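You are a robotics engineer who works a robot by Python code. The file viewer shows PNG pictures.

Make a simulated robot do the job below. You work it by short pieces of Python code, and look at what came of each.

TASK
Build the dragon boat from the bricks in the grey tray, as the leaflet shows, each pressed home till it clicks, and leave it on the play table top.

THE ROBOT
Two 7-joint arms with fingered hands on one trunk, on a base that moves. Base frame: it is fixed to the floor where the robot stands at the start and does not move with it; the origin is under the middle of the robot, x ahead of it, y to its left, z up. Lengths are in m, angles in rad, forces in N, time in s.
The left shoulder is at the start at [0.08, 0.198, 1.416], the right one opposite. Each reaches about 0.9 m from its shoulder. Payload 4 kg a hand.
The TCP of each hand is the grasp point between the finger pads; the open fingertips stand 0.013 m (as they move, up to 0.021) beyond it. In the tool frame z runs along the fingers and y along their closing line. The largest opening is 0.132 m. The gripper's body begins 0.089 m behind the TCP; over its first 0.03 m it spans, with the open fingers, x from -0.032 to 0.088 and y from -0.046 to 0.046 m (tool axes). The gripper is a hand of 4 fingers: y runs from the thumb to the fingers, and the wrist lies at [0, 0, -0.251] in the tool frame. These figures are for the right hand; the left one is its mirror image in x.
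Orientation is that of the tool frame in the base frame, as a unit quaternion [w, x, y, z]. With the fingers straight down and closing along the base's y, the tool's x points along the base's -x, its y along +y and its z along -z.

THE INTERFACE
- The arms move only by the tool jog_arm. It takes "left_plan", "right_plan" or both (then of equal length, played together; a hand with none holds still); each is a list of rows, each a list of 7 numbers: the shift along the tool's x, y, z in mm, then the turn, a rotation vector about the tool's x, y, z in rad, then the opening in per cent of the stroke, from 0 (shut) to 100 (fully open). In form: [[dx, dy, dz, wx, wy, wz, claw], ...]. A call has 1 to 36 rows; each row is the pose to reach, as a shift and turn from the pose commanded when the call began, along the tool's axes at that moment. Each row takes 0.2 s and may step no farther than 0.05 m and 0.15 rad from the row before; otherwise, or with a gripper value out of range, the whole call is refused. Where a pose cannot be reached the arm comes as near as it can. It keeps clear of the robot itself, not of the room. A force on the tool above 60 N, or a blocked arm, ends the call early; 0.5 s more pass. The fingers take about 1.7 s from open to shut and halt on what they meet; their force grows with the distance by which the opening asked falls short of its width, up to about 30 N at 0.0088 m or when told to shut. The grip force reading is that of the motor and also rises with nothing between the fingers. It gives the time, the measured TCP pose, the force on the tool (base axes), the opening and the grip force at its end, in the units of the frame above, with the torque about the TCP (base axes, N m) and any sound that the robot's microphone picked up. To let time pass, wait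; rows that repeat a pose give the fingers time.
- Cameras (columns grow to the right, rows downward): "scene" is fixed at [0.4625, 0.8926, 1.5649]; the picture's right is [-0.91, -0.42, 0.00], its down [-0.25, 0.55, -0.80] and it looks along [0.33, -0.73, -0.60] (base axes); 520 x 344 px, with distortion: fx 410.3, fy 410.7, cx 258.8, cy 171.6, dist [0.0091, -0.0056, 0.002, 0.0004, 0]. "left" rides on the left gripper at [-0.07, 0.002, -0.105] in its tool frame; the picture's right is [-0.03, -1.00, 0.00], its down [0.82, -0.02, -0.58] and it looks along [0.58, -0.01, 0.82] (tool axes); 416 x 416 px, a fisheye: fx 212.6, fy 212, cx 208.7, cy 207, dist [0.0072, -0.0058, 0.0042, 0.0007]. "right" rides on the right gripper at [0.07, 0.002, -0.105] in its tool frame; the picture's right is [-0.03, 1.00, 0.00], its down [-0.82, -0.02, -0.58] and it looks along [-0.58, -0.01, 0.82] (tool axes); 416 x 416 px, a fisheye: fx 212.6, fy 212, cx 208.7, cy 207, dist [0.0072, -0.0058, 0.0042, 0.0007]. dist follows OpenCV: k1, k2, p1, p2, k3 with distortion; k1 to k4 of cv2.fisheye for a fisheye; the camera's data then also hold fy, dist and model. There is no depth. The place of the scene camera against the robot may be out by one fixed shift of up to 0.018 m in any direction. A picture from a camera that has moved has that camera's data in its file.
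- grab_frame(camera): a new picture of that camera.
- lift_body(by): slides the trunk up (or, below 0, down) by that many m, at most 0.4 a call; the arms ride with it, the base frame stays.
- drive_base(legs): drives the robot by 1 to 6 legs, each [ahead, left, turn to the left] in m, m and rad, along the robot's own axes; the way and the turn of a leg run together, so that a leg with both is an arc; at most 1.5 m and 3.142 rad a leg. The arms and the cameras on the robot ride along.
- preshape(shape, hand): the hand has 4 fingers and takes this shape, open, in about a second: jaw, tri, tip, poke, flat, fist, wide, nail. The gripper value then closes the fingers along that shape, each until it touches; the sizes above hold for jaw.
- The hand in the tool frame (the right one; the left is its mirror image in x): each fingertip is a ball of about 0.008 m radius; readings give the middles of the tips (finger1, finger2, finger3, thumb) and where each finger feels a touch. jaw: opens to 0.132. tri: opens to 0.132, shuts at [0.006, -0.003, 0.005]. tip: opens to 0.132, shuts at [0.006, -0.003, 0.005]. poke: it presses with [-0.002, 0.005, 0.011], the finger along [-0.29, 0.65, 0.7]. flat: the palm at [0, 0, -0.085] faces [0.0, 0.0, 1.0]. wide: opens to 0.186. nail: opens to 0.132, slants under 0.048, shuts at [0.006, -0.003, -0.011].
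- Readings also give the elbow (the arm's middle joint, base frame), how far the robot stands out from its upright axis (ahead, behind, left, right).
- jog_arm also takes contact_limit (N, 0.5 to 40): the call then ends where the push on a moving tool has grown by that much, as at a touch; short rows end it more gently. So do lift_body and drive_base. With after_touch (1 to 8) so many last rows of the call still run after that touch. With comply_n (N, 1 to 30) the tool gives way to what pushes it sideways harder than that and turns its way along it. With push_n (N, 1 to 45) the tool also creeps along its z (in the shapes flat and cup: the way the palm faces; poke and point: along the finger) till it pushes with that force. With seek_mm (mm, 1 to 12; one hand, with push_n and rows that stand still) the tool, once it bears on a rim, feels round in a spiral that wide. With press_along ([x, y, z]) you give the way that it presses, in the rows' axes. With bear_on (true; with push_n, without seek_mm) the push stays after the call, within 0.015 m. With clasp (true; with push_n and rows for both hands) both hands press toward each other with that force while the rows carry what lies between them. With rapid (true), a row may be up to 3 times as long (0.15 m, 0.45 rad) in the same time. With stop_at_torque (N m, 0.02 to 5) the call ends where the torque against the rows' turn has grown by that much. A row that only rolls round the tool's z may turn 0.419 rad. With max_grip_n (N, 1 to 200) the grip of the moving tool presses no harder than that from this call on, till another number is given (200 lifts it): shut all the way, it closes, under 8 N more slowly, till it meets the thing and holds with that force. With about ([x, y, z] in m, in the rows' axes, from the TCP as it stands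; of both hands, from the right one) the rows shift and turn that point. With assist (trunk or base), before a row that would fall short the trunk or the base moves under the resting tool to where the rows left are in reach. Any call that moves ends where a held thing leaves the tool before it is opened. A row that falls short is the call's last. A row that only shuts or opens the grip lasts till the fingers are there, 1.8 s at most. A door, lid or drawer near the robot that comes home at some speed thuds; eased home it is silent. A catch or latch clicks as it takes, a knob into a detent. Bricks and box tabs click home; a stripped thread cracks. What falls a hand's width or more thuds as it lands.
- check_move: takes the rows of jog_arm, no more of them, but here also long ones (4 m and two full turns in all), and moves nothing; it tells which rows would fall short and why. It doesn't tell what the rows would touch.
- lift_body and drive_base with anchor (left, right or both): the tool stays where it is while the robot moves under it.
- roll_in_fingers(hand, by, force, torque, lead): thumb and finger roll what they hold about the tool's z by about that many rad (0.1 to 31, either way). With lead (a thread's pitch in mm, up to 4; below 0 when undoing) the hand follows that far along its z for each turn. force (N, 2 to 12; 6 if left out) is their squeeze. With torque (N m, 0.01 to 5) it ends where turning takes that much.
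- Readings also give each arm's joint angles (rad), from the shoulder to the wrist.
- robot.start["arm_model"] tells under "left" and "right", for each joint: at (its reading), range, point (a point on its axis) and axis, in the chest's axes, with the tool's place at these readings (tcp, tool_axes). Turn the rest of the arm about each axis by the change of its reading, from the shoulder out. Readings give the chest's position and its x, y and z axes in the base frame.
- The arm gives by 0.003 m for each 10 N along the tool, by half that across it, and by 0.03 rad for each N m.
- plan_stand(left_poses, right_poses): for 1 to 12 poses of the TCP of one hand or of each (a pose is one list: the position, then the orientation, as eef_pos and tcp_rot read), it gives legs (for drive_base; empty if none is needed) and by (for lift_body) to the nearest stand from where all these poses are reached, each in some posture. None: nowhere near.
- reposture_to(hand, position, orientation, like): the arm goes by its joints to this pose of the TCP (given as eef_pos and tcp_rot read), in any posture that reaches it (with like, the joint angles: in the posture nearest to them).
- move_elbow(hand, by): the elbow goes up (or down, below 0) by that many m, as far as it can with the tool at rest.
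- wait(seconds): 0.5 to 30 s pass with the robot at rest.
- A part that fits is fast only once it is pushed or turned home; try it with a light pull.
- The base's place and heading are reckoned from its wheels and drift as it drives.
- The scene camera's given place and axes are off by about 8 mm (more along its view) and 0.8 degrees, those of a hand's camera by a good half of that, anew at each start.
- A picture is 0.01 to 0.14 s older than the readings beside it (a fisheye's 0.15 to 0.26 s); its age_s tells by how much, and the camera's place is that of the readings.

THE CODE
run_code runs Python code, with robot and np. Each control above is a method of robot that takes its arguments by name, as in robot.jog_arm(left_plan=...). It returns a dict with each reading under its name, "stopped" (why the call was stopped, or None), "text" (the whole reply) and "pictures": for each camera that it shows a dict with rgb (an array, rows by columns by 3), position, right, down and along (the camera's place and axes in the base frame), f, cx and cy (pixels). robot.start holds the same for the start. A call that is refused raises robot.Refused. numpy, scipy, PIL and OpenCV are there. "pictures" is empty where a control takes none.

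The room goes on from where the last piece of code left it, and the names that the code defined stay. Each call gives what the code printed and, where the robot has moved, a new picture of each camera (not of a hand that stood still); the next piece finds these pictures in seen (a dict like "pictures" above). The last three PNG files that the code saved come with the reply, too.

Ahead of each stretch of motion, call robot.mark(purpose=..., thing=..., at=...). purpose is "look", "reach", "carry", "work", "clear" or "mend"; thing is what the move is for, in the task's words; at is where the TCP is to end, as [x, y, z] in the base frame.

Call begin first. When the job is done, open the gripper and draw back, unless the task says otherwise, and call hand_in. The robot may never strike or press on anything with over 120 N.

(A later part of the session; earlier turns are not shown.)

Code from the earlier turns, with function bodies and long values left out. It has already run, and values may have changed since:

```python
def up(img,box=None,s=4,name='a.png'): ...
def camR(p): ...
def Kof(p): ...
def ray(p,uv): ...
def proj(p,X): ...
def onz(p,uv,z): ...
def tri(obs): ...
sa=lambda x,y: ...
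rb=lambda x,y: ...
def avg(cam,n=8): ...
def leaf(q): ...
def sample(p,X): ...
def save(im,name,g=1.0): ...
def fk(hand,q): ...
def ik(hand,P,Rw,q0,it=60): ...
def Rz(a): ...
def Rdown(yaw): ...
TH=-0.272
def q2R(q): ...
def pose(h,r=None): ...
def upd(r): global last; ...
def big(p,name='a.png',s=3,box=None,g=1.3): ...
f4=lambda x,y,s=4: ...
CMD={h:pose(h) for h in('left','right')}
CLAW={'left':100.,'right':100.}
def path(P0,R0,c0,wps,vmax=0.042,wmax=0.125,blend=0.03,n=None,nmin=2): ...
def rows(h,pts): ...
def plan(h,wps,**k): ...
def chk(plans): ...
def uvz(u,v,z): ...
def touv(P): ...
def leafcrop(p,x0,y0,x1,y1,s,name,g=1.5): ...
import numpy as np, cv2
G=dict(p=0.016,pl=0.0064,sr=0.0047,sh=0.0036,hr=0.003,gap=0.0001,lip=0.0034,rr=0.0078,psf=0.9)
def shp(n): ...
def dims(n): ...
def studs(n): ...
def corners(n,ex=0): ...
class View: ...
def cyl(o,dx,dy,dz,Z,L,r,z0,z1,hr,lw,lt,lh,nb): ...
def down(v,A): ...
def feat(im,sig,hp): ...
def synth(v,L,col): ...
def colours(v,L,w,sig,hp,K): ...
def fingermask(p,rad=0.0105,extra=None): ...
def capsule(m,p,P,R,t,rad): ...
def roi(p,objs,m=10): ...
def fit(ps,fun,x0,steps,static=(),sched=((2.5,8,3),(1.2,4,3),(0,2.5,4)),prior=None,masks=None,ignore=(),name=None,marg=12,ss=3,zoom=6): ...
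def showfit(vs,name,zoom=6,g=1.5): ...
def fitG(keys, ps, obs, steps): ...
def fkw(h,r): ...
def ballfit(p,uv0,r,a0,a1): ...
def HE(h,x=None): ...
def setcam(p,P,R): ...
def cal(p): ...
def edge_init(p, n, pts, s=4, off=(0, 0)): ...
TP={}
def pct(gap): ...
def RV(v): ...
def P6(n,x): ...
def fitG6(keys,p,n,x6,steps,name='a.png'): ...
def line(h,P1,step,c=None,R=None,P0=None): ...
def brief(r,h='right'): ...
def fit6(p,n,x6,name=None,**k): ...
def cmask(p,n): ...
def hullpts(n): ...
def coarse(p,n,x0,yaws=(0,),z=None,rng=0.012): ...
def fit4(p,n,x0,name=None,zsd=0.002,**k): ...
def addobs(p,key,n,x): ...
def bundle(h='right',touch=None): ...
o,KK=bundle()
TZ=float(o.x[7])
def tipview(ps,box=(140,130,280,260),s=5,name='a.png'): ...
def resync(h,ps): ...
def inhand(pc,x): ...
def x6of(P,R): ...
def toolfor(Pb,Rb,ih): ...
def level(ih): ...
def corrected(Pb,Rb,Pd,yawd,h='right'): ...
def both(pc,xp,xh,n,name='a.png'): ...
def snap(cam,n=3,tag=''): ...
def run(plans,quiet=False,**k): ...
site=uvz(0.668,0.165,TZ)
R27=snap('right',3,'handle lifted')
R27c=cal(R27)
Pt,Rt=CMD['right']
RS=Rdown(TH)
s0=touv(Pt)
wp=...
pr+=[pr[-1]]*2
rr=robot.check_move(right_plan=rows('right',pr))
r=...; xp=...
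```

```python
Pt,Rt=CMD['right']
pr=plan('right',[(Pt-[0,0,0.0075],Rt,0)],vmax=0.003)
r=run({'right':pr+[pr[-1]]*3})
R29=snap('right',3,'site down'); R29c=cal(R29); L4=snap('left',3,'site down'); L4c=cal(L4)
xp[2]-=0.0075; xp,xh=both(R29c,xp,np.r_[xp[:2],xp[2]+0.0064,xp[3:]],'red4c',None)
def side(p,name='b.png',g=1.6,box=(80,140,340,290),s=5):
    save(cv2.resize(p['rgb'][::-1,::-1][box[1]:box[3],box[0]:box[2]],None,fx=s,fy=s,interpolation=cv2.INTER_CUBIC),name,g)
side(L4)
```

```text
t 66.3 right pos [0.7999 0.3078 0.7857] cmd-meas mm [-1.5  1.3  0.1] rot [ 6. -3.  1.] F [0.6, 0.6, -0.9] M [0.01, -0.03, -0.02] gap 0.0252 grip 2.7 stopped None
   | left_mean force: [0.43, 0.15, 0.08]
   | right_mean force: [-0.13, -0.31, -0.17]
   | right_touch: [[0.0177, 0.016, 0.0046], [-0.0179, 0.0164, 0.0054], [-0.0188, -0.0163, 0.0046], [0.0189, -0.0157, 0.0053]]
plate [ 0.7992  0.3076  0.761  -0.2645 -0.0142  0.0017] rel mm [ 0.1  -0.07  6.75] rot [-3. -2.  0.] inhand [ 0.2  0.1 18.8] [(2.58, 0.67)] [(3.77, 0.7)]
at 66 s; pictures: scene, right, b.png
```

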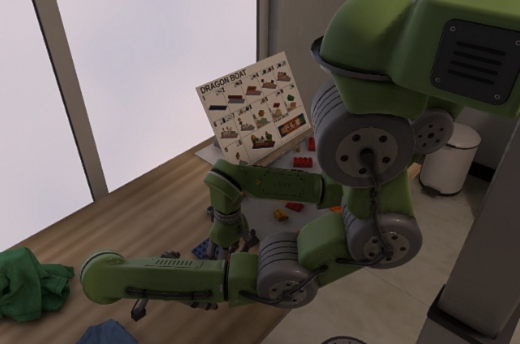

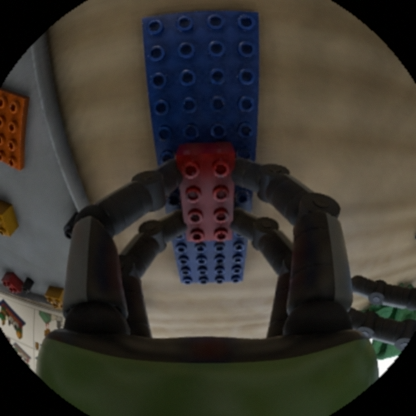

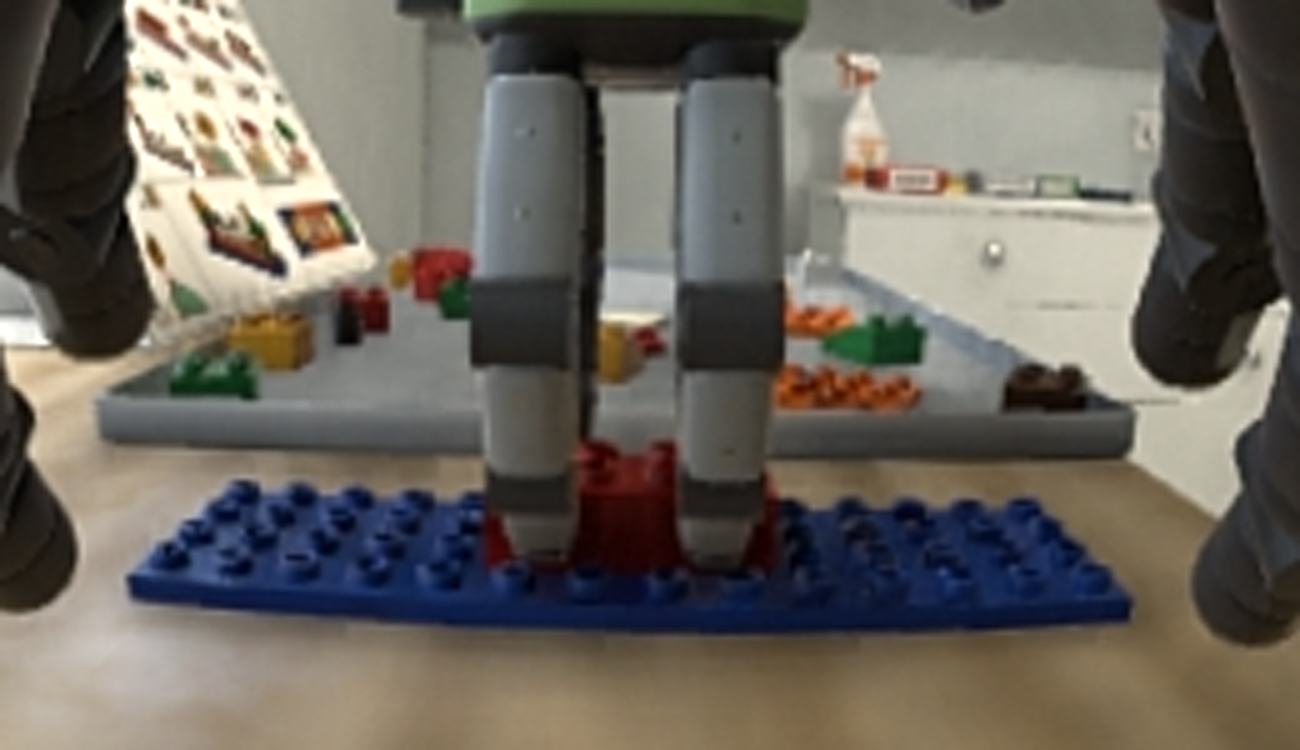

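```python
Pt,Rt=CMD['right']
r=run({'right':[(Pt-[0,0,0.001],Rt,0)]+[(Pt-[0,0,0.002],Rt,0)]*4})
R30=snap('right',3,'site down2'); R30c=cal(R30); L5=snap('left',3,'site down2'); L5c=cal(L5)
xp[2]-=0.0015; xp,xh=both(R30c,xp,np.r_[xp[:2],xp[2]+0.0064,xp[3:]],'red4c',None)
side(L5)
```

```text
t 67.4 right pos [0.798  0.3077 0.7849] cmd-meas mm [ 0.4  1.4 -1.1] rot [ 6. -3.  1.] F [-1.0, 0.1, 1.2] M [-0.02, -0.03, -0.05] gap 0.0255 grip 3.2 stopped None
   | left_mean force: [-0.19, 0.22, 0.01]
   | right_mean force: [-0.38, -0.3, 1.54]
   | right_touch: [[0.0183, 0.0161, 0.0042], [-0.0181, 0.0161, 0.005], [-0.0187, -0.0157, 0.0052], [0.0195, -0.0154, 0.0056]]
plate [ 0.7982  0.3078  0.7596 -0.2646 -0.0048 -0.0014] rel mm [ 0.25 -0.03  6.57] rot [-0. -5.  1.] inhand [ 0.1  0.  18.6] [(2.54, 0.65)] [(3.73, 0.7)]
at 67 s; pictures: scene, b.png
```

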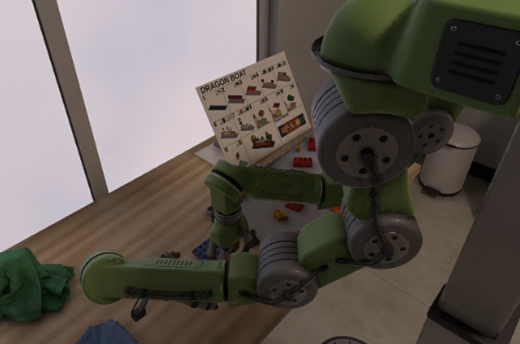

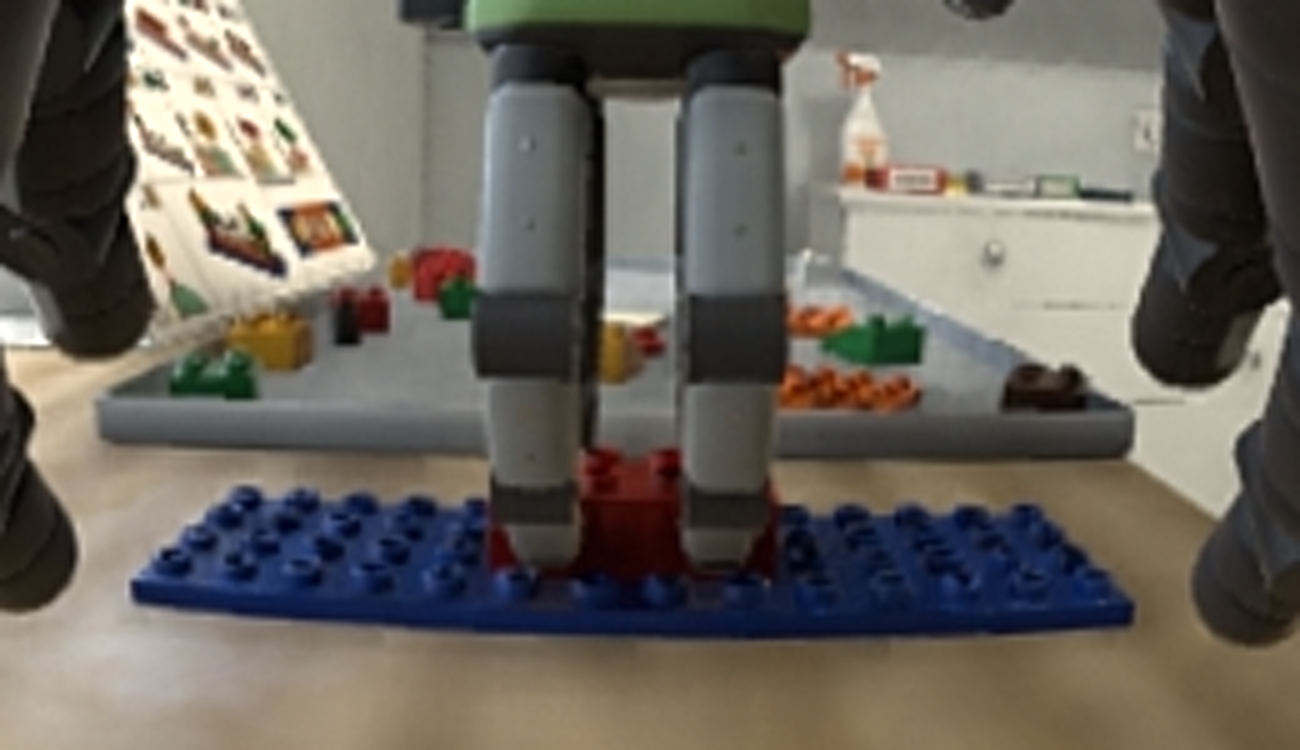

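```python
TBL=0.7598
LAY={'blue':(7,2,0),'red4c':(7,2,1),'red4b':(3,2,1),'red4a':(11,2,1),'or1':(5,2,4),'or2':(9,2,4),'red2':(2,2,4),'green1':(12,2,4),
'white1':(4,2,5),'white2':(7,2,5),'brown':(10,2,5),'bk1':(4.5,1.5,8),'bk2':(7.5,2.5,8),'tile':(10,2,8),'green2':(2,2,7),'yslope':(2,2,10),'yel2':(12,2,7),'redp':(12.5,2,10),'gslope':(12.5,2,11),'yr1':(11.5,1.5,14),'yr2':(11.5,2.5,14)}
def seat(n): X,Y,l=LAY[n]; return np.array([(X-7)*0.016,(Y-2)*0.016,l*0.0064])
BUILT=['blue','red4c']
XM=np.r_[xp[:2],TBL,xp[3]+np.pi,0,0]
def modelobjs(x,names=None):
    _,P,R=P6('m',x); return [(n,P+R@seat(n),R) for n in (BUILT if names is None else names)]
def still(pts,k=1): return pts+[pts[-1]]*k
def hover_at(n,yaw,gap,dz=0.046,off=(0,0,0)):
    c=TP[n]; R=Rdown(yaw); return np.array([c[0],c[1],TZ+dz])-R@np.array([off[0],off[1],0]),R,pct(gap)
TP['red4b']=np.r_[KK['red4b'][:2],TZ,KK['red4b'][2]]; TP['red4a']=np.r_[KK['red4a'][:2],TZ,KK['red4a'][2]]
Pt,Rt=CMD['right']
robot.mark(purpose='clear',thing='blue plate with its red 2x4 brick',at=list(map(float,Pt+[0,0,0.03])))
r=run({'right':[(Pt+[0,0,0.001],Rt,pct(0.030)),(Pt+[0,0,0.002],Rt,pct(0.040)),(Pt+[0,0,0.005],Rt,pct(0.046))]})
R31=snap('right',3,'site free'); L6=snap('left',3,'site free'); R31c=cal(R31); L6c=cal(L6)
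Ph,Rh,g=hover_at('red4b',TP['red4b'][3],0.048)
Pt=CMD['right'][0]
pr=still(plan('right',[(np.r_[Pt[:2],0.845],Rt,g),(np.r_[Ph[:2],0.845],Rh,g),(Ph,Rh,g)],blend=0.03),2)
robot.mark(purpose='reach',thing='red 2x4 brick',at=list(map(float,Ph-[0,0,0.026])))
r=run({'right':pr})
R32=snap('right',3,'red4b hover'); R32c=cal(R32); L7=snap('left',3,'site'); L7c=cal(L7)
x=fit4(R32c,'red4b',TP['red4b'],'a.png')
def fitmodel(pc,x0,ignore=(),name=None,masks=None,sched=((2.5,8,2),(1.2,4,3),(0,2.5,4)),prior=None):
    x,sd,info,vs=fit([pc],modelobjs,x0,[2e-4,2e-4,3e-4,.003,.004,.004],ignore=ignore,name=name,masks=masks,sched=sched,prior=prior,marg=6)
    return x,sd,info
G['psf']=0.6; XL,sd,info=fitmodel(L7c,XM,name='b.png',sched=((4,10,4),(2.5,8,3),(1.2,4,3),(0,2.5,5))); G['psf']=0.8; print(XM,XL,sd,info)
```

```text
t 68.5 right pos [0.798  0.3075 0.7878] cmd-meas mm [0.4 1.6 1. ] rot [ 6. -3.  1.] F [0.4, 0.8, 0.1] M [0.0, 0.0, -0.01] gap 0.0416 grip 0.0 stopped None
t 72.8 right pos [ 0.7856 -0.1797  0.8105] cmd-meas mm [ 0.6  0.7 -1.7] rot [ 1. -4. -0.] F [0.8, 0.6, -0.2] M [-0.02, 0.01, 0.0] gap 0.0484 grip 0.0 stopped None
   | left_mean force: [0.13, 0.09, -0.38]
   | right_mean force: [0.06, -0.17, -0.28]
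red4b [ 0.7869 -0.1797  0.765   0.4306] [0.15 0.08 0.31 3.3 ] [(4.15, 0.2)]
[0.79818656 0.30784428 0.7598     2.87697515 0.         0.        ] [ 0.79815705  0.30796672  0.75840383  2.87761821  0.01942083 -0.00782507] [3.77365430e-05 5.95584382e-05 3.11458839e-05 8.22400128e-04
 8.23853974e-04 4.66532833e-04] [(4.35, 0.74)]
at 73 s; pictures: scene, right, a.png, b.png
```

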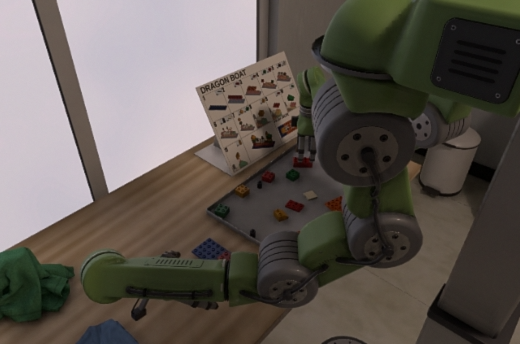

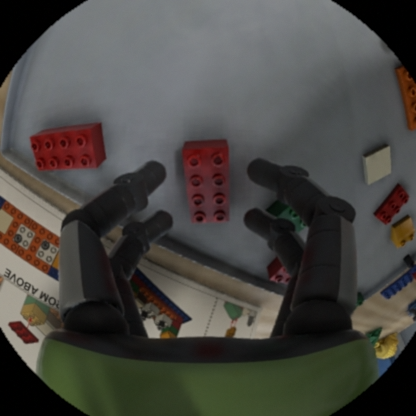

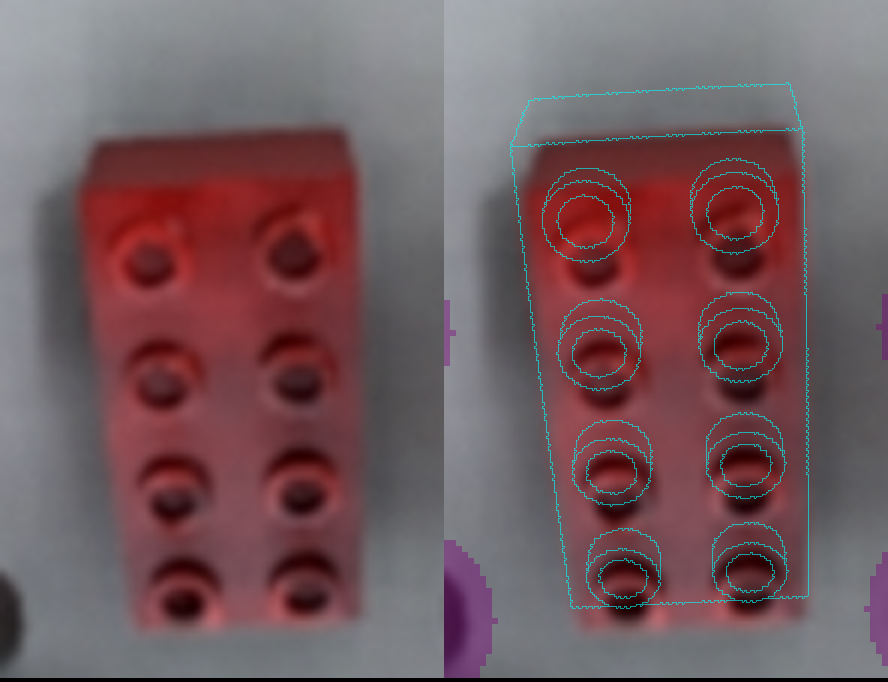

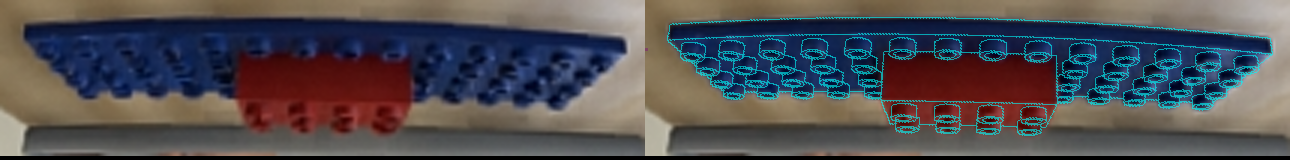

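```python
def locate(pc,n,name='a.png',yaws=(0,),rng=0.008):
    x0=coarse(pc,n,np.r_[TP[n][:2],TZ,TP[n][3]],yaws=yaws,rng=rng)
    if shp(n)[3]=='r': x0[3]=0
    x=fit4(pc,n,x0,name); return x
x=locate(R32c,'red4b'); TP['red4b']=x
def descend(pc,n,x,depth,gap,off=(0,0),yaw=None,vmax=0.010):
    """down so that the part's bottom centre lies at (off, depth) in the tool frame"""
    Pm,Rm=pc['tool']; P0,R0=CMD['right']
    ym=np.arctan2(-Rm[1,0],-Rm[0,0]); yaw=x[3] if yaw is None else yaw
    dy=(yaw-ym+np.pi/2)%np.pi-np.pi/2
    Rn=Rz(dy)@R0; Rmn=Rz(dy)@Rm
    Pn=np.array([x[0],x[1],(x[2]+TZ)/2])-Rmn@np.array([off[0],off[1],depth])+(P0-Pm)
    pr=plan('right',[(np.r_[Pn[:2],P0[2]-0.008],Rn,pct(gap)),(Pn,Rn,pct(gap))],vmax=vmax,blend=0.006)
    return run({'right':still(pr)})
def close(f=3):
    P,R=CMD['right']; r=run({'right':[(P,R,0)]*2},max_grip_n=f); print('   tips',r['right_fingertips']); return r
r=descend(R32c,'red4b',x,0.0195,0.042)
if np.linalg.norm(r['right_force'])<2.5:
    r=close(3); Rg_=cal(snap('right',3,'red4b grip')); xh=fit6(Rg_,'red4b',np.r_[x,0,0],'b.png'); ih=inhand(Rg_,xh); print((ih[0]*1000).round(1))
```

```text
red4b [ 0.7926 -0.1769  0.7622  0.4275] [0.06 0.03 0.11 1.11] [(3.14, 0.73)]
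t 74.2 right pos [ 0.7925 -0.1775  0.7805] cmd-meas mm [-0.2  1.4  0.5] rot [ 0. -2.  4.] F [0.0, 0.7, -0.1] M [-0.01, -0.02, -0.01] gap 0.0414 grip 0.0 stopped None
t 75.5 right pos [ 0.791  -0.1783  0.7827] cmd-meas mm [ 1.3  2.2 -1.7] rot [ 2. -2.  4.] F [-0.5, -0.6, 4.6] M [0.03, 0.0, -0.05] gap 0.019 grip 3.2 stopped None
   | left_mean force: [0.04, -0.12, -0.07]
   | right_mean force: [-0.43, -0.02, 3.11]
   | right_touch: [[0.0179, 0.0157, 0.0059], [-0.0179, 0.0164, 0.0062], [-0.0182, -0.0163, 0.0064], [0.0192, -0.0152, 0.0061]]
   tips [[0.0186, 0.02, 0.0061], [-0.0177, 0.0186, 0.0058], [-0.0175, -0.0199, 0.0051], [0.0194, -0.019, 0.0057]]
red4b [ 0.7921 -0.1778  0.7617  0.4067 -0.0067 -0.0091] [0.1  0.08 0.12 1.12 2.91 2.12] [(3.63, 0.63)]
[-0.8 -0.1 20.8]
at 76 s; pictures: scene, right, a.png, b.png
```

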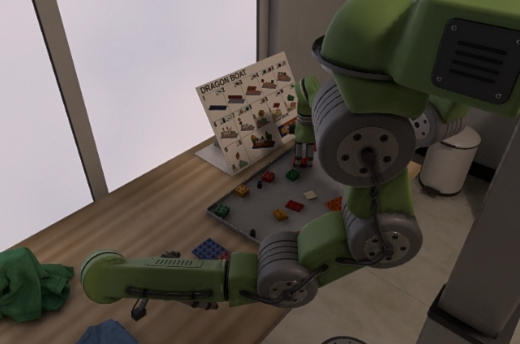

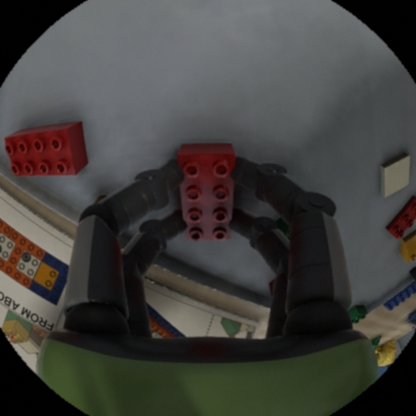

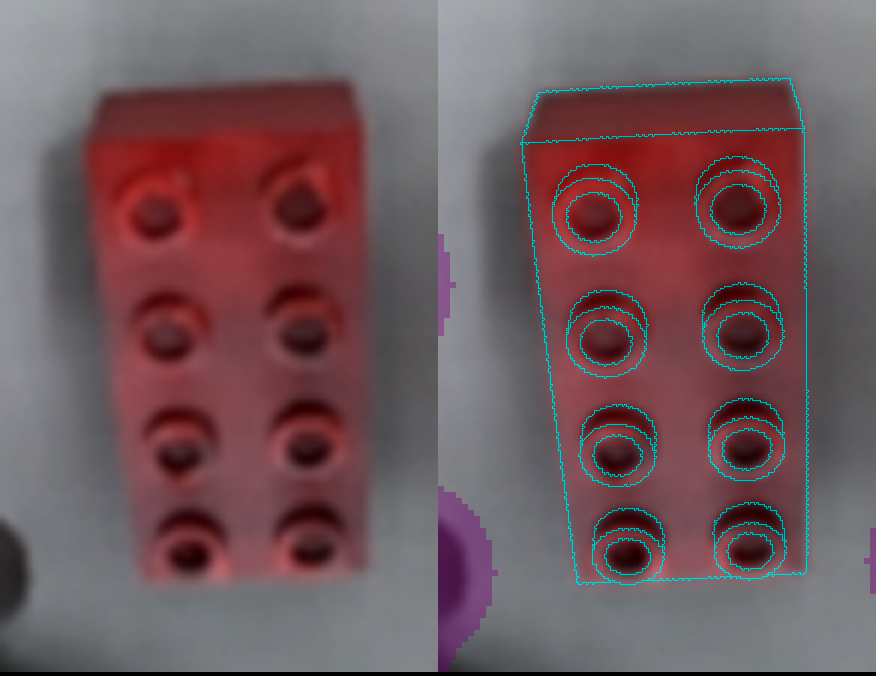

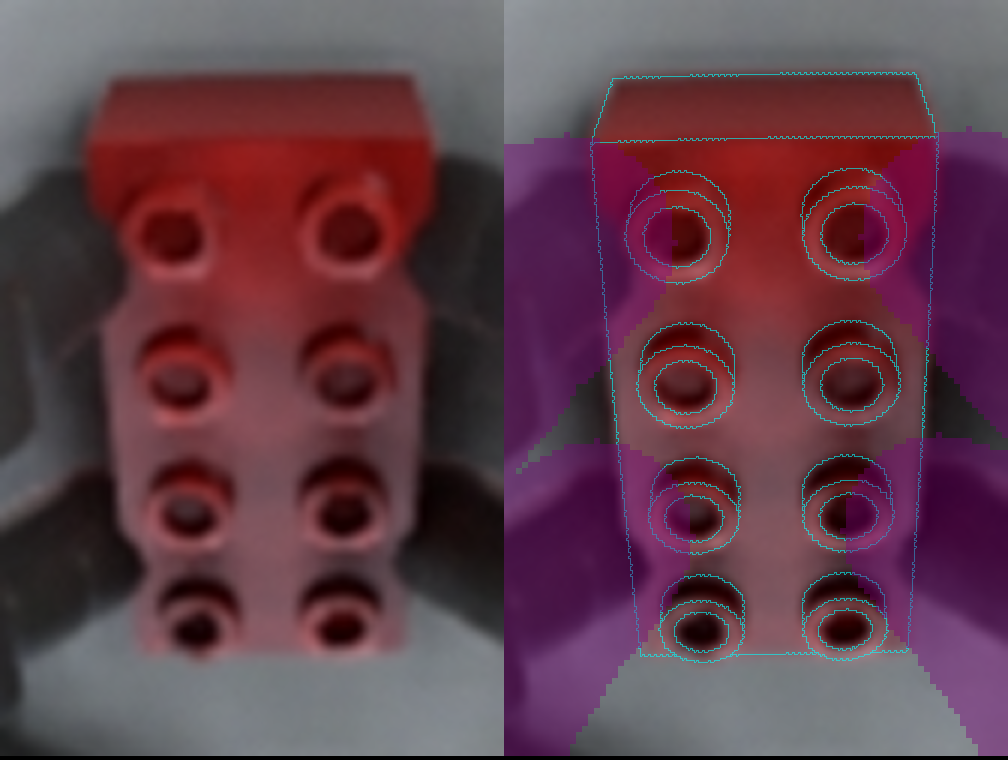

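```python
def nearest_sym(n,Rb_target,ih,want_yaw):
    """among the part's equivalent turns, the in-hand turn that gives a hand heading nearest to want_yaw"""
    nx,ny,nh,t=shp(n); ks=[0] if t=='s' else ([0,1,2,3] if nx==ny else [0,2]); best=None
    for k in ks:
        i2=(ih[0],ih[1]@Rz(k*np.pi/2)); R=Rb_target@i2[1].T; y=np.arctan2(-R[1,0],-R[0,0]); e=abs((y-want_yaw+np.pi)%(2*np.pi)-np.pi)
        if best is None or e<best[0]: best=(e,i2)
    return best[1]
def modeltop(): return TBL+max(seat(n)[2]+dims(n)[2] for n in BUILT)+0.0044
def carry(n,ih,off=(0,0,0.009),want=None,label=None,zc=None,vmax=0.04,**kw):
    _,Pm,Rm=P6('m',np.r_[XM[:2],TBL,XM[3],0,0]); want=TH if want is None else want
    if shp(n)[3]=='r': ih=(ih[0],Rdown(want).T@Rm)
    ih=nearest_sym(n,Rm,ih,want)
    Pt,Rt=toolfor(Pm+Rm@(seat(n)+np.array(off)),Rm,level(ih)); Pt=Pt+SITEOFF
    P0,R0=CMD['right']; c=CLAW['right']
    z0=TZ+0.0236+0.02+ih[0][2]; z1=max(z0,modeltop()+0.015+ih[0][2],Pt[2]+0.025) if zc is None else zc
    d=Pt-P0; d[2]=0; d/=np.linalg.norm(d)
    wp=[(np.r_[P0[:2],z0+0.008],R0,c),(np.r_[(Pt-d*0.05)[:2],z1+0.003],Rt,c),(np.r_[Pt[:2],z1],Rt,c),(Pt,Rt,c)]
    pr=still(plan('right',wp,blend=0.02,vmax=vmax),2)
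    rr=robot.check_move(right_plan=rows('right',pr))
    if 'every row' not in rr['text']: print(rr['text']); raise RuntimeError('reach')
    robot.mark(purpose='carry',thing=label or n,at=list(map(float,Pt-[0,0,off[2]])))
    return run({'right':pr},**kw),ih
SITEOFF=np.array([-0.001,0.0012,0.0])
def handmask(pl,pr_,rad=0.0095):
    m=fingermask(pl).astype(np.uint8); P,R=pr_['tool']
    for t in pr_['tips']: capsule(m,pl,P,R,t,rad)
    return m>0
def tomodel(pc,x):
    _,P,R=P6('m',x); return setcam(pc,(pc['position']-P)@R,R.T@camR(pc))
def measure(n,ih=None,rel0=None,tag='',tiltsd=0.03,name='a.png',useL=True):
    """pose of part n against the model, from both hand cameras"""
    global XM,XL
    pr_=cal(snap('right',3,n+tag)); pl=cal(snap('left',3,n+tag)); Pq,Rq=pr_['tool']
    if ih is not None: held=(n,Pq+Rq@ih[0],Rq@ih[1])
    else: _,P,R=P6('m',XM); o=P6(n,rel0); held=(n,P+R@o[1],R@o[2])
    mr=fingermask(pr_); ml=handmask(pl,pr_)
    xr,sd,ir=fitmodel(pr_,XM,ignore=[held],masks=[mr],prior=(np.r_[XM[:2],TBL,XM[3],0,0],[.01,.01,.004,.05,.004,.004]))
    G['psf']=0.6; xl,sd,il=fitmodel(pl,XL+np.r_[(xr-XM)[:2],0,xr[3]-XM[3],0,0],ignore=[held],masks=[ml],prior=(np.r_[xr[:2],XL[2],xr[3],XLT],[.002,.002,.002,.005,.003,.003])); G['psf']=0.75
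    _,P,R=P6('m',xr); rel=x6of((held[1]-P)@R,R.T@held[2]) if rel0 is None else np.array(rel0,float)
    qr=tomodel(pr_,xr); ql=tomodel(pl,xl); stat=[(m,seat(m),np.eye(3)) for m in BUILT]
    rd=shp(n)[3]=='r'; pri=(np.r_[rel[:4],0,0],[.01,.01,.01,1e-4 if rd else .2,tiltsd,tiltsd]); stp=[2e-4,2e-4,3e-4,.008,.01,.01]
    r1,sd1,i1,_=fit([qr],lambda x:[P6(n,x)],rel,stp,static=stat,masks=[mr],prior=pri)
    rel,sd,ih_,vs=fit([qr,ql] if useL else [qr],lambda x:[P6(n,x)],r1,stp,static=stat,masks=[mr,ml],prior=pri,name=name,sched=((1.2,4,3),(0,2.5,5)),zoom=7); G['psf']=0.8
    XM=xr; XL=xl
    print('model R',xr.round(4),ir,'L-R mm',((xl-xr)[:4]*1000).round(1),il)
    print(n,'off seat mm: right only',((r1[:3]-seat(n))*1000).round(2),(r1[3:]*1000).round(0),' both',((rel[:3]-seat(n))*1000).round(2),'yaw,tilt mrad',(rel[3:]*1000).round(0),'sd',(sd*1000).round(2),ih_)
    _,Pb,Rb=P6(n,rel); ihn=((P+R@Pb-Pq)@Rq,Rq.T@R@Rb); print('   in hand',(ihn[0]*1000).round(1))
    return dict(rel=rel,r1=r1,ih=ihn,pr=pr_,pl=pl,xr=xr,n=n)
XLT=XL[4:].copy()
r,ih=carry('red4b',ih,off=(-0.004,0,0.009),label='red 2x4 brick')
m=measure('red4b',ih)
```

```text
t 80.1 right pos [0.8645 0.2905 0.7958] cmd-meas mm [-2.4  1.1  0.2] rot [ 2.  2. -0.] F [-0.8, 0.3, 0.5] M [0.0, -0.01, 0.03] gap 0.0199 grip 2.9 stopped None
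   | left_mean force: [0.21, -0.17, -0.21]
   | right_mean force: [-0.09, -0.18, -0.54]
   | right_touch: [[0.0179, 0.0168, 0.0063], [-0.0183, 0.016, 0.0048], [-0.018, -0.0155, 0.0051], [0.0187, -0.0164, 0.0062]]
model R [ 0.7985  0.3069  0.7592  2.8748 -0.0046 -0.0063] [(2.47, 0.64)] L-R mm [-1.9  0.6 -1.  -0.4] [(3.71, 0.69)]
red4b off seat mm: right only [-4.96 -2.09 10.12] [ 3. -1.  1.]  both [-5.08 -2.18 10.  ] yaw,tilt mrad [ 3. -6.  2.] sd [0.06 0.06 0.07 1.03 2.66 1.4 ] [(2.94, 0.75), (4.43, 0.7)]
   in hand [-0.7  0.3 19.2]
at 80 s; pictures: scene, right, a.png
```

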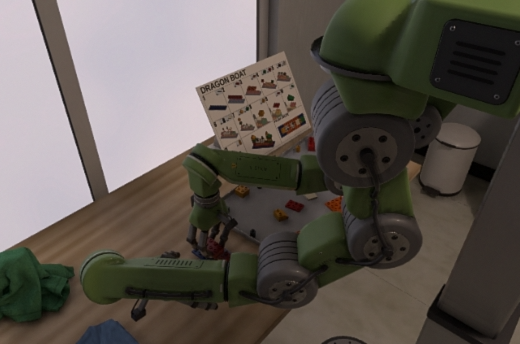

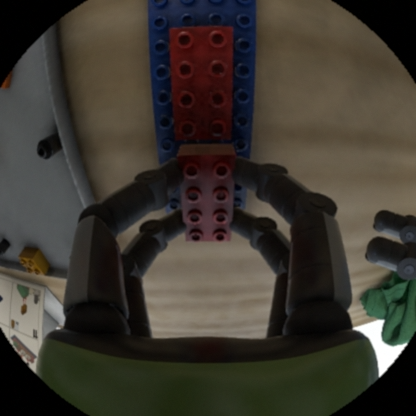

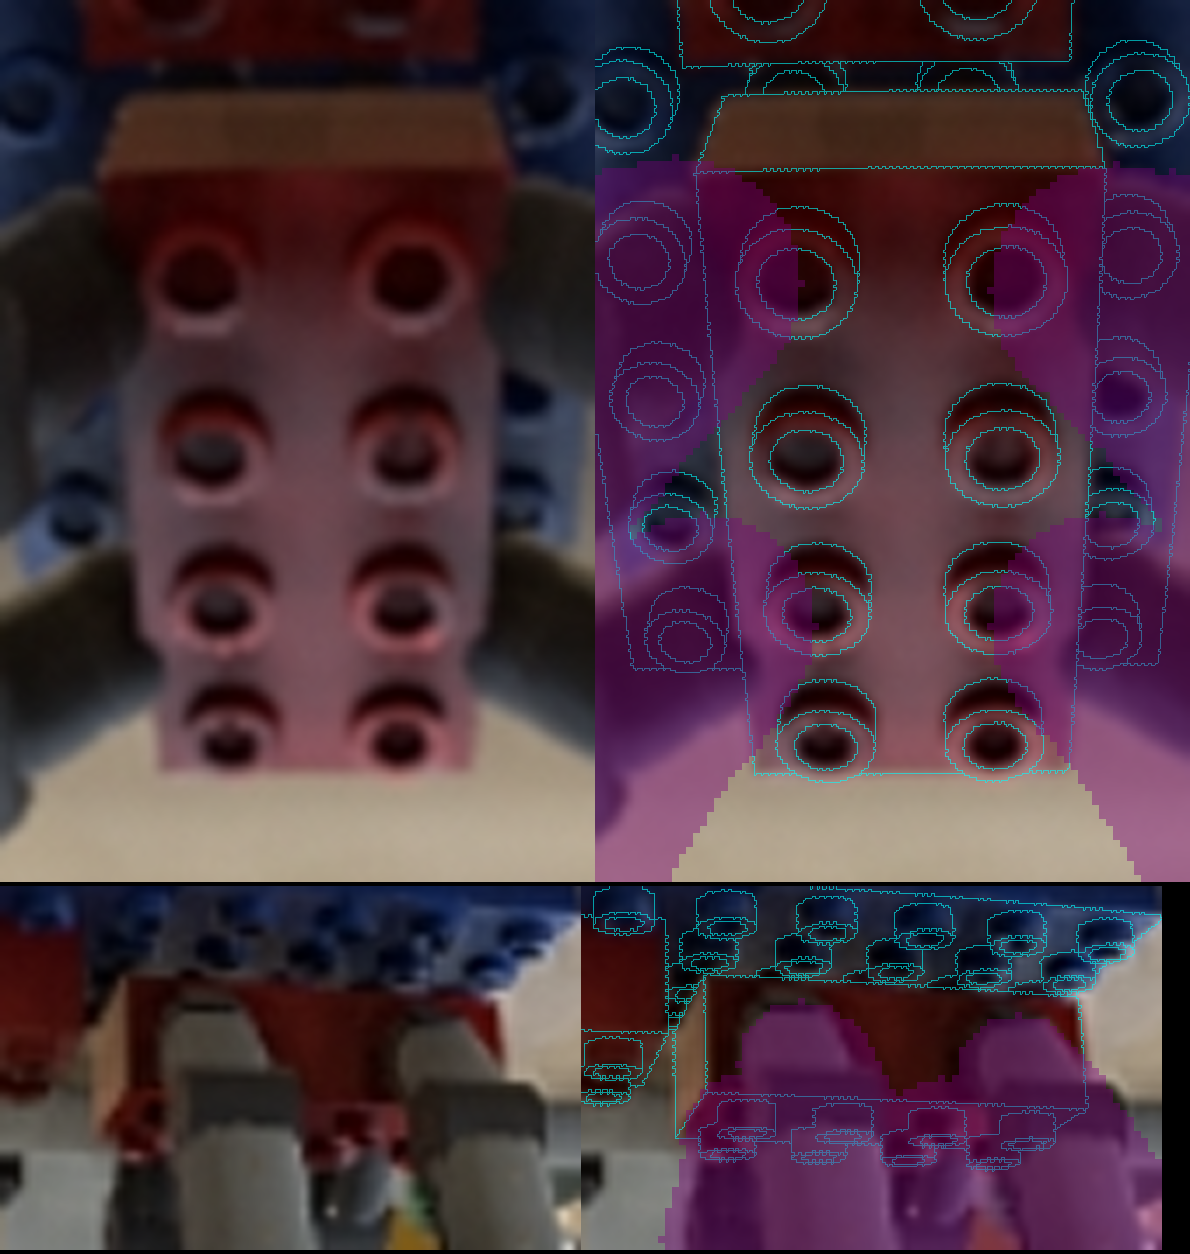

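```python
def aim_for(m,off,tilt=False):
    """the aim at which the held part lies at off from its seat"""
    _,P,R=P6('m',np.r_[m['xr'][:4],0,0]); rel=m['rel']; n=m['n']
    Pb=P+R@rel[:3]; Pd=P+R@(seat(n)+np.array(off)); Q=Rz(0 if shp(n)[3]=='r' else -rel[3])
    if tilt: Q=Q@RV(-R@np.array([rel[4],rel[5],0]))
    P0,R0=m.setdefault('cmd',CMD['right']); return Pd+Q@(P0-Pb),Q@R0
def shift(m,offs,k=1,tilt=False,**kw):
    pts=[(*aim_for(m,o,tilt),CLAW['right']) for o in offs]
    return run({'right':still(pts,k)},**kw)
r=shift(m,[(-0.002,0,0.008),(-0.0003,0,0.0058)],2)
m=measure('red4b',m['ih'])
```

```text
t 81.0 right pos [0.8582 0.2891 0.7917] cmd-meas mm [-1.3  1.6  0.1] rot [ 2.  2. -3.] F [-0.2, 0.2, -0.6] M [0.01, -0.01, -0.02] gap 0.0199 grip 3.3 stopped None
   | left_mean force: [0.05, -0.16, 0.31]
   | right_mean force: [-0.19, -0.21, 0.15]
   | right_touch: [[0.0179, 0.0159, 0.0055], [-0.0172, 0.0155, 0.0051], [-0.0176, -0.0163, 0.0045], [0.0189, -0.0155, 0.0055]]
model R [ 0.7982  0.3078  0.7596  2.8741 -0.004  -0.0035] [(2.39, 0.63)] L-R mm [-1.4 -0.2 -1.4  1.4] [(3.99, 0.68)]
red4b off seat mm: right only [0.54 2.21 6.86] [ 3. -2. -2.]  both [0.3  2.15 6.61] yaw,tilt mrad [ 3. -5.  1.] sd [0.08 0.07 0.08 1.11 3.06 1.65] [(3.09, 0.74), (3.24, 0.71)]
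   in hand [-0.5  0.3 19.1]
at 81 s; pictures: scene, right, a.png
```

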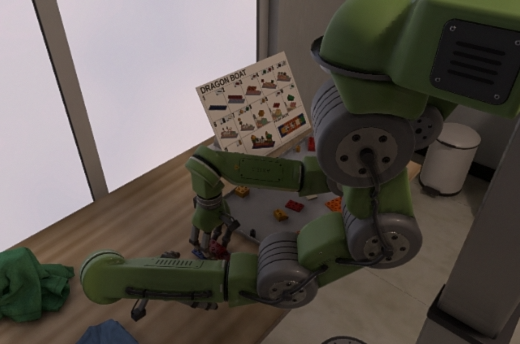

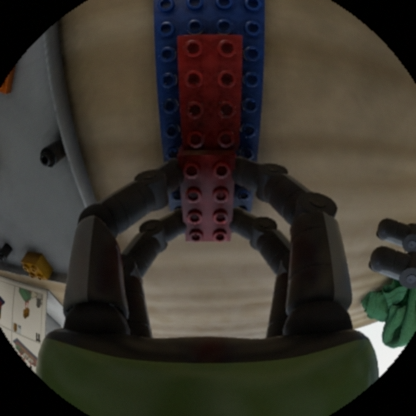

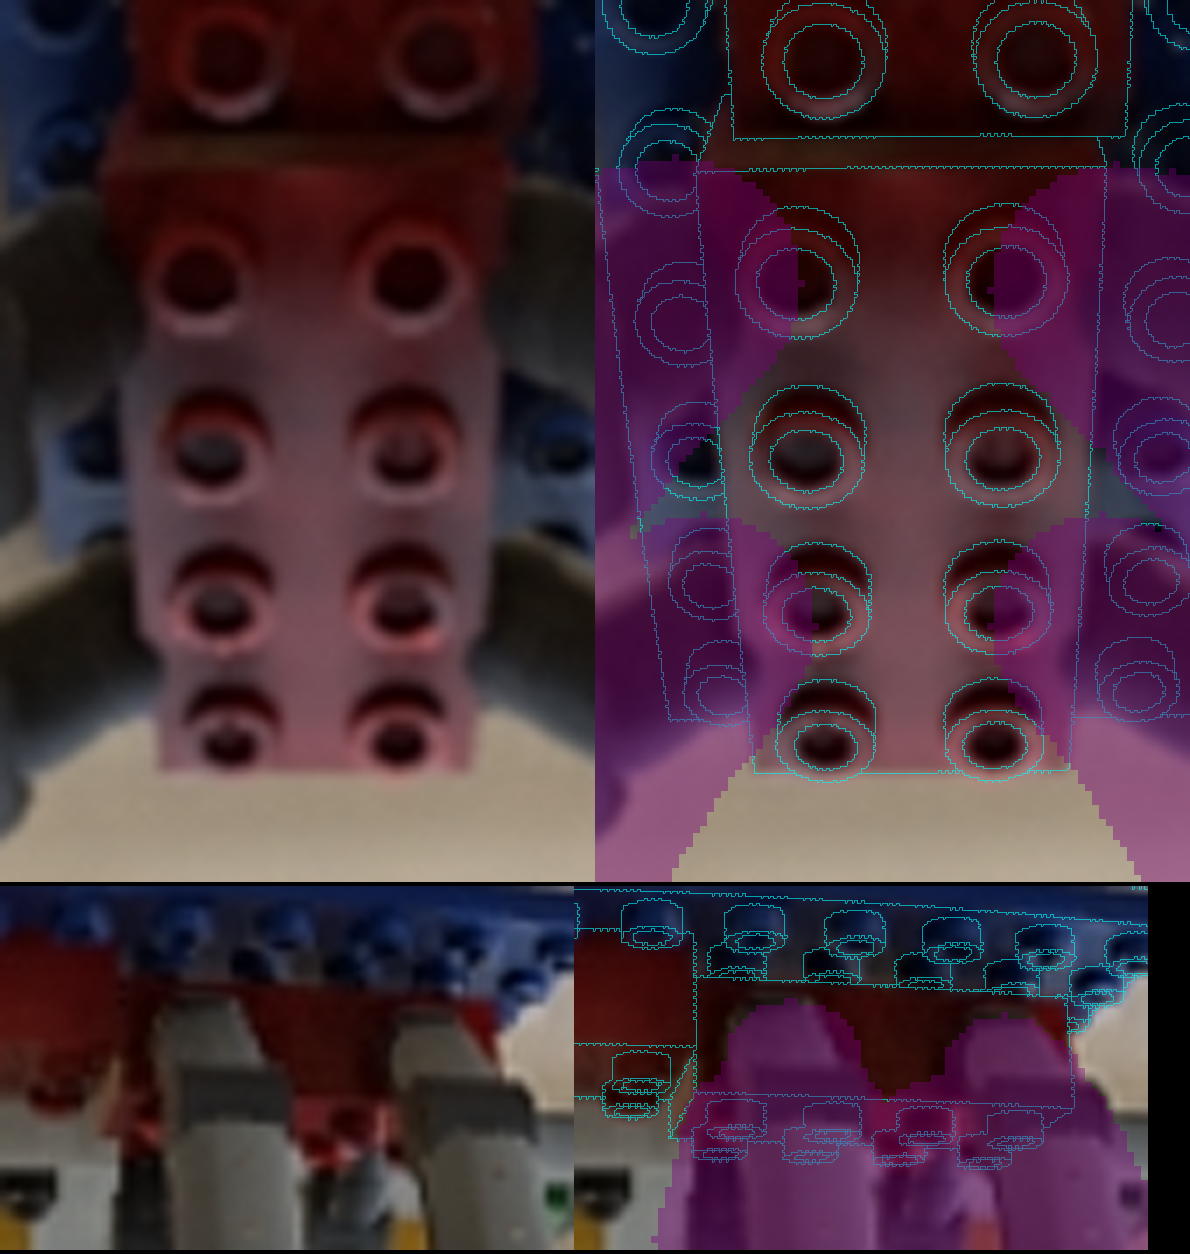

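```python
r=shift(m,[(-0.0002,0,0.0052)],3)
m=measure('red4b',m['ih'],name=None)
```

```text
t 81.9 right pos [0.8584 0.292  0.79  ] cmd-meas mm [-0.5  0.7  0.4] rot [ 2. -0.  2.] F [-0.2, -0.7, 0.0] M [-0.02, 0.03, 0.03] gap 0.0199 grip 2.6 stopped None
   | left_mean force: [-0.29, -0.49, -0.21]
   | right_mean force: [0.71, 0.45, -0.25]
   | right_touch: [[0.018, 0.0162, 0.0062], [-0.0184, 0.0158, 0.0053], [-0.0183, -0.0155, 0.0049], [0.0188, -0.0162, 0.0064]]
model R [ 7.9760e-01  3.0810e-01  7.5930e-01  2.8769e+00 -1.4000e-03 -3.0000e-03] [(2.42, 0.61)] L-R mm [-1.3 -0.8 -1.  -0.1] [(3.9, 0.69)]
red4b off seat mm: right only [ 0.19 -0.63  4.72] [-6. -7.  6.]  both [-0.07 -0.61  4.45] yaw,tilt mrad [-6. -7. 10.] sd [0.07 0.07 0.08 1.14 2.88 1.62] [(3.21, 0.74), (3.36, 0.61)]
   in hand [-1.1  0.3 19.8]
at 82 s; pictures: scene
```

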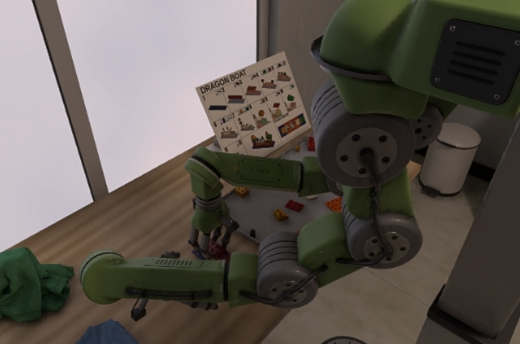

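```python
r=shift(m,[(0,-0.0002,0.0035),(0,-0.0002,0.0022)],2)
m=measure('red4b',m['ih'],name=None)
```

```text
t 82.8 right pos [0.8576 0.2898 0.7878] cmd-meas mm [0.2 2.5 0.4] rot [ 2. -0.  1.] F [1.9, -0.4, 2.9] M [0.02, -0.01, -0.01] gap 0.0199 grip 3.1 stopped None
   | left_mean force: [0.1, 0.1, -0.04]
   | right_mean force: [1.1, 0.07, 2.0]
   | right_touch: [[0.0179, 0.0159, 0.007], [-0.0176, 0.014, 0.0059], [-0.0176, -0.0161, 0.0051], [0.0192, -0.015, 0.0062]]
model R [ 7.9660e-01  3.0630e-01  7.5870e-01  2.8757e+00 -2.4000e-03 -2.0000e-03] [(2.29, 0.63)] L-R mm [-0.9  1.1 -0.5  0.2] [(3.55, 0.69)]
red4b off seat mm: right only [0.13 0.12 3.47] [-1.  2.  1.]  both [0.32 0.12 3.69] yaw,tilt mrad [-0.  2. -1.] sd [0.07 0.07 0.08 1.1  2.96 1.48] [(2.99, 0.75), (2.96, 0.56)]
   in hand [-0.6  0.2 19. ]
at 83 s; pictures: scene
```

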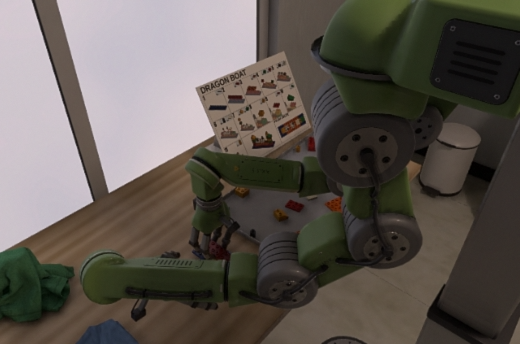

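```python
def release_over(m,gap_open,top=None,at=(0,0),clear=0.005,grip=8,bottom=0.014):
    """open, rise over the part, shut the tips there and come down near its top"""
    n=m['n']; P0,R0=CMD['right']; t=m['ih'][0]
    top=dims(n)[2]+(0.0044 if studs(n) else 0) if top is None else top
    up=top-t[2]+bottom+clear; sh=R0@np.array([t[0]-at[0],t[1]-at[1],0]); z=np.array([0,0,1.]); go=pct(gap_open)
    pts=[(P0+z*0.0005,R0,pct(gap_open-0.008)),(P0+z*0.001,R0,go),(P0+z*0.003,R0,go),(P0+z*up*0.55+sh*0.3,R0,go),(P0+z*up+sh,R0,go),(P0+z*(up+0.001)+sh,R0,go*0.55),(P0+z*up+sh,R0,go*0.15),(P0+z*(up-0.002)+sh,R0,0)]
    return run({'right':pts},max_grip_n=grip)
def press(f=25,k=7,label=''):
    P,R=CMD['right']; robot.mark(purpose='work',thing=label,at=list(map(float,P-[0,0,0.008])))
    r=run({'right':[(P,R,0)]*k},push_n=f); return r
robot.mark(purpose='work',thing='red 2x4 brick',at=list(map(float,CMD['right'][0]+[0,0,0.014])))
r=release_over(m,0.042)
L8=snap('left'); side(L8)
m2=measure('red4b',rel0=m['rel'],name='a.png')
```

```text
t 85.9 right pos [0.8593 0.2916 0.8098] cmd-meas mm [-0.9  0.7 -0. ] rot [ 4. -0.  1.] F [0.0, 0.4, 0.3] M [0.0, -0.01, -0.03] gap 0.0086 grip 0.0 stopped None
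model R [ 0.7975  0.3079  0.7593  2.876  -0.0029 -0.0036] [(2.61, 0.69)] L-R mm [-1.9 -0.4 -1.  -0.8] [(3.66, 0.69)]
red4b off seat mm: right only [ 2.48 -0.14  6.68] [ -3.  -6. -19.]  both [-0.1  -0.05  3.49] yaw,tilt mrad [-1. -6.  9.] sd [0.07 0.11 0.06 2.34 4.21 2.74] [(2.96, 0.51), (2.91, 0.64)]
   in hand [-0.4 -0.7 39.5]
at 86 s; pictures: scene, right, b.png, a.png
```

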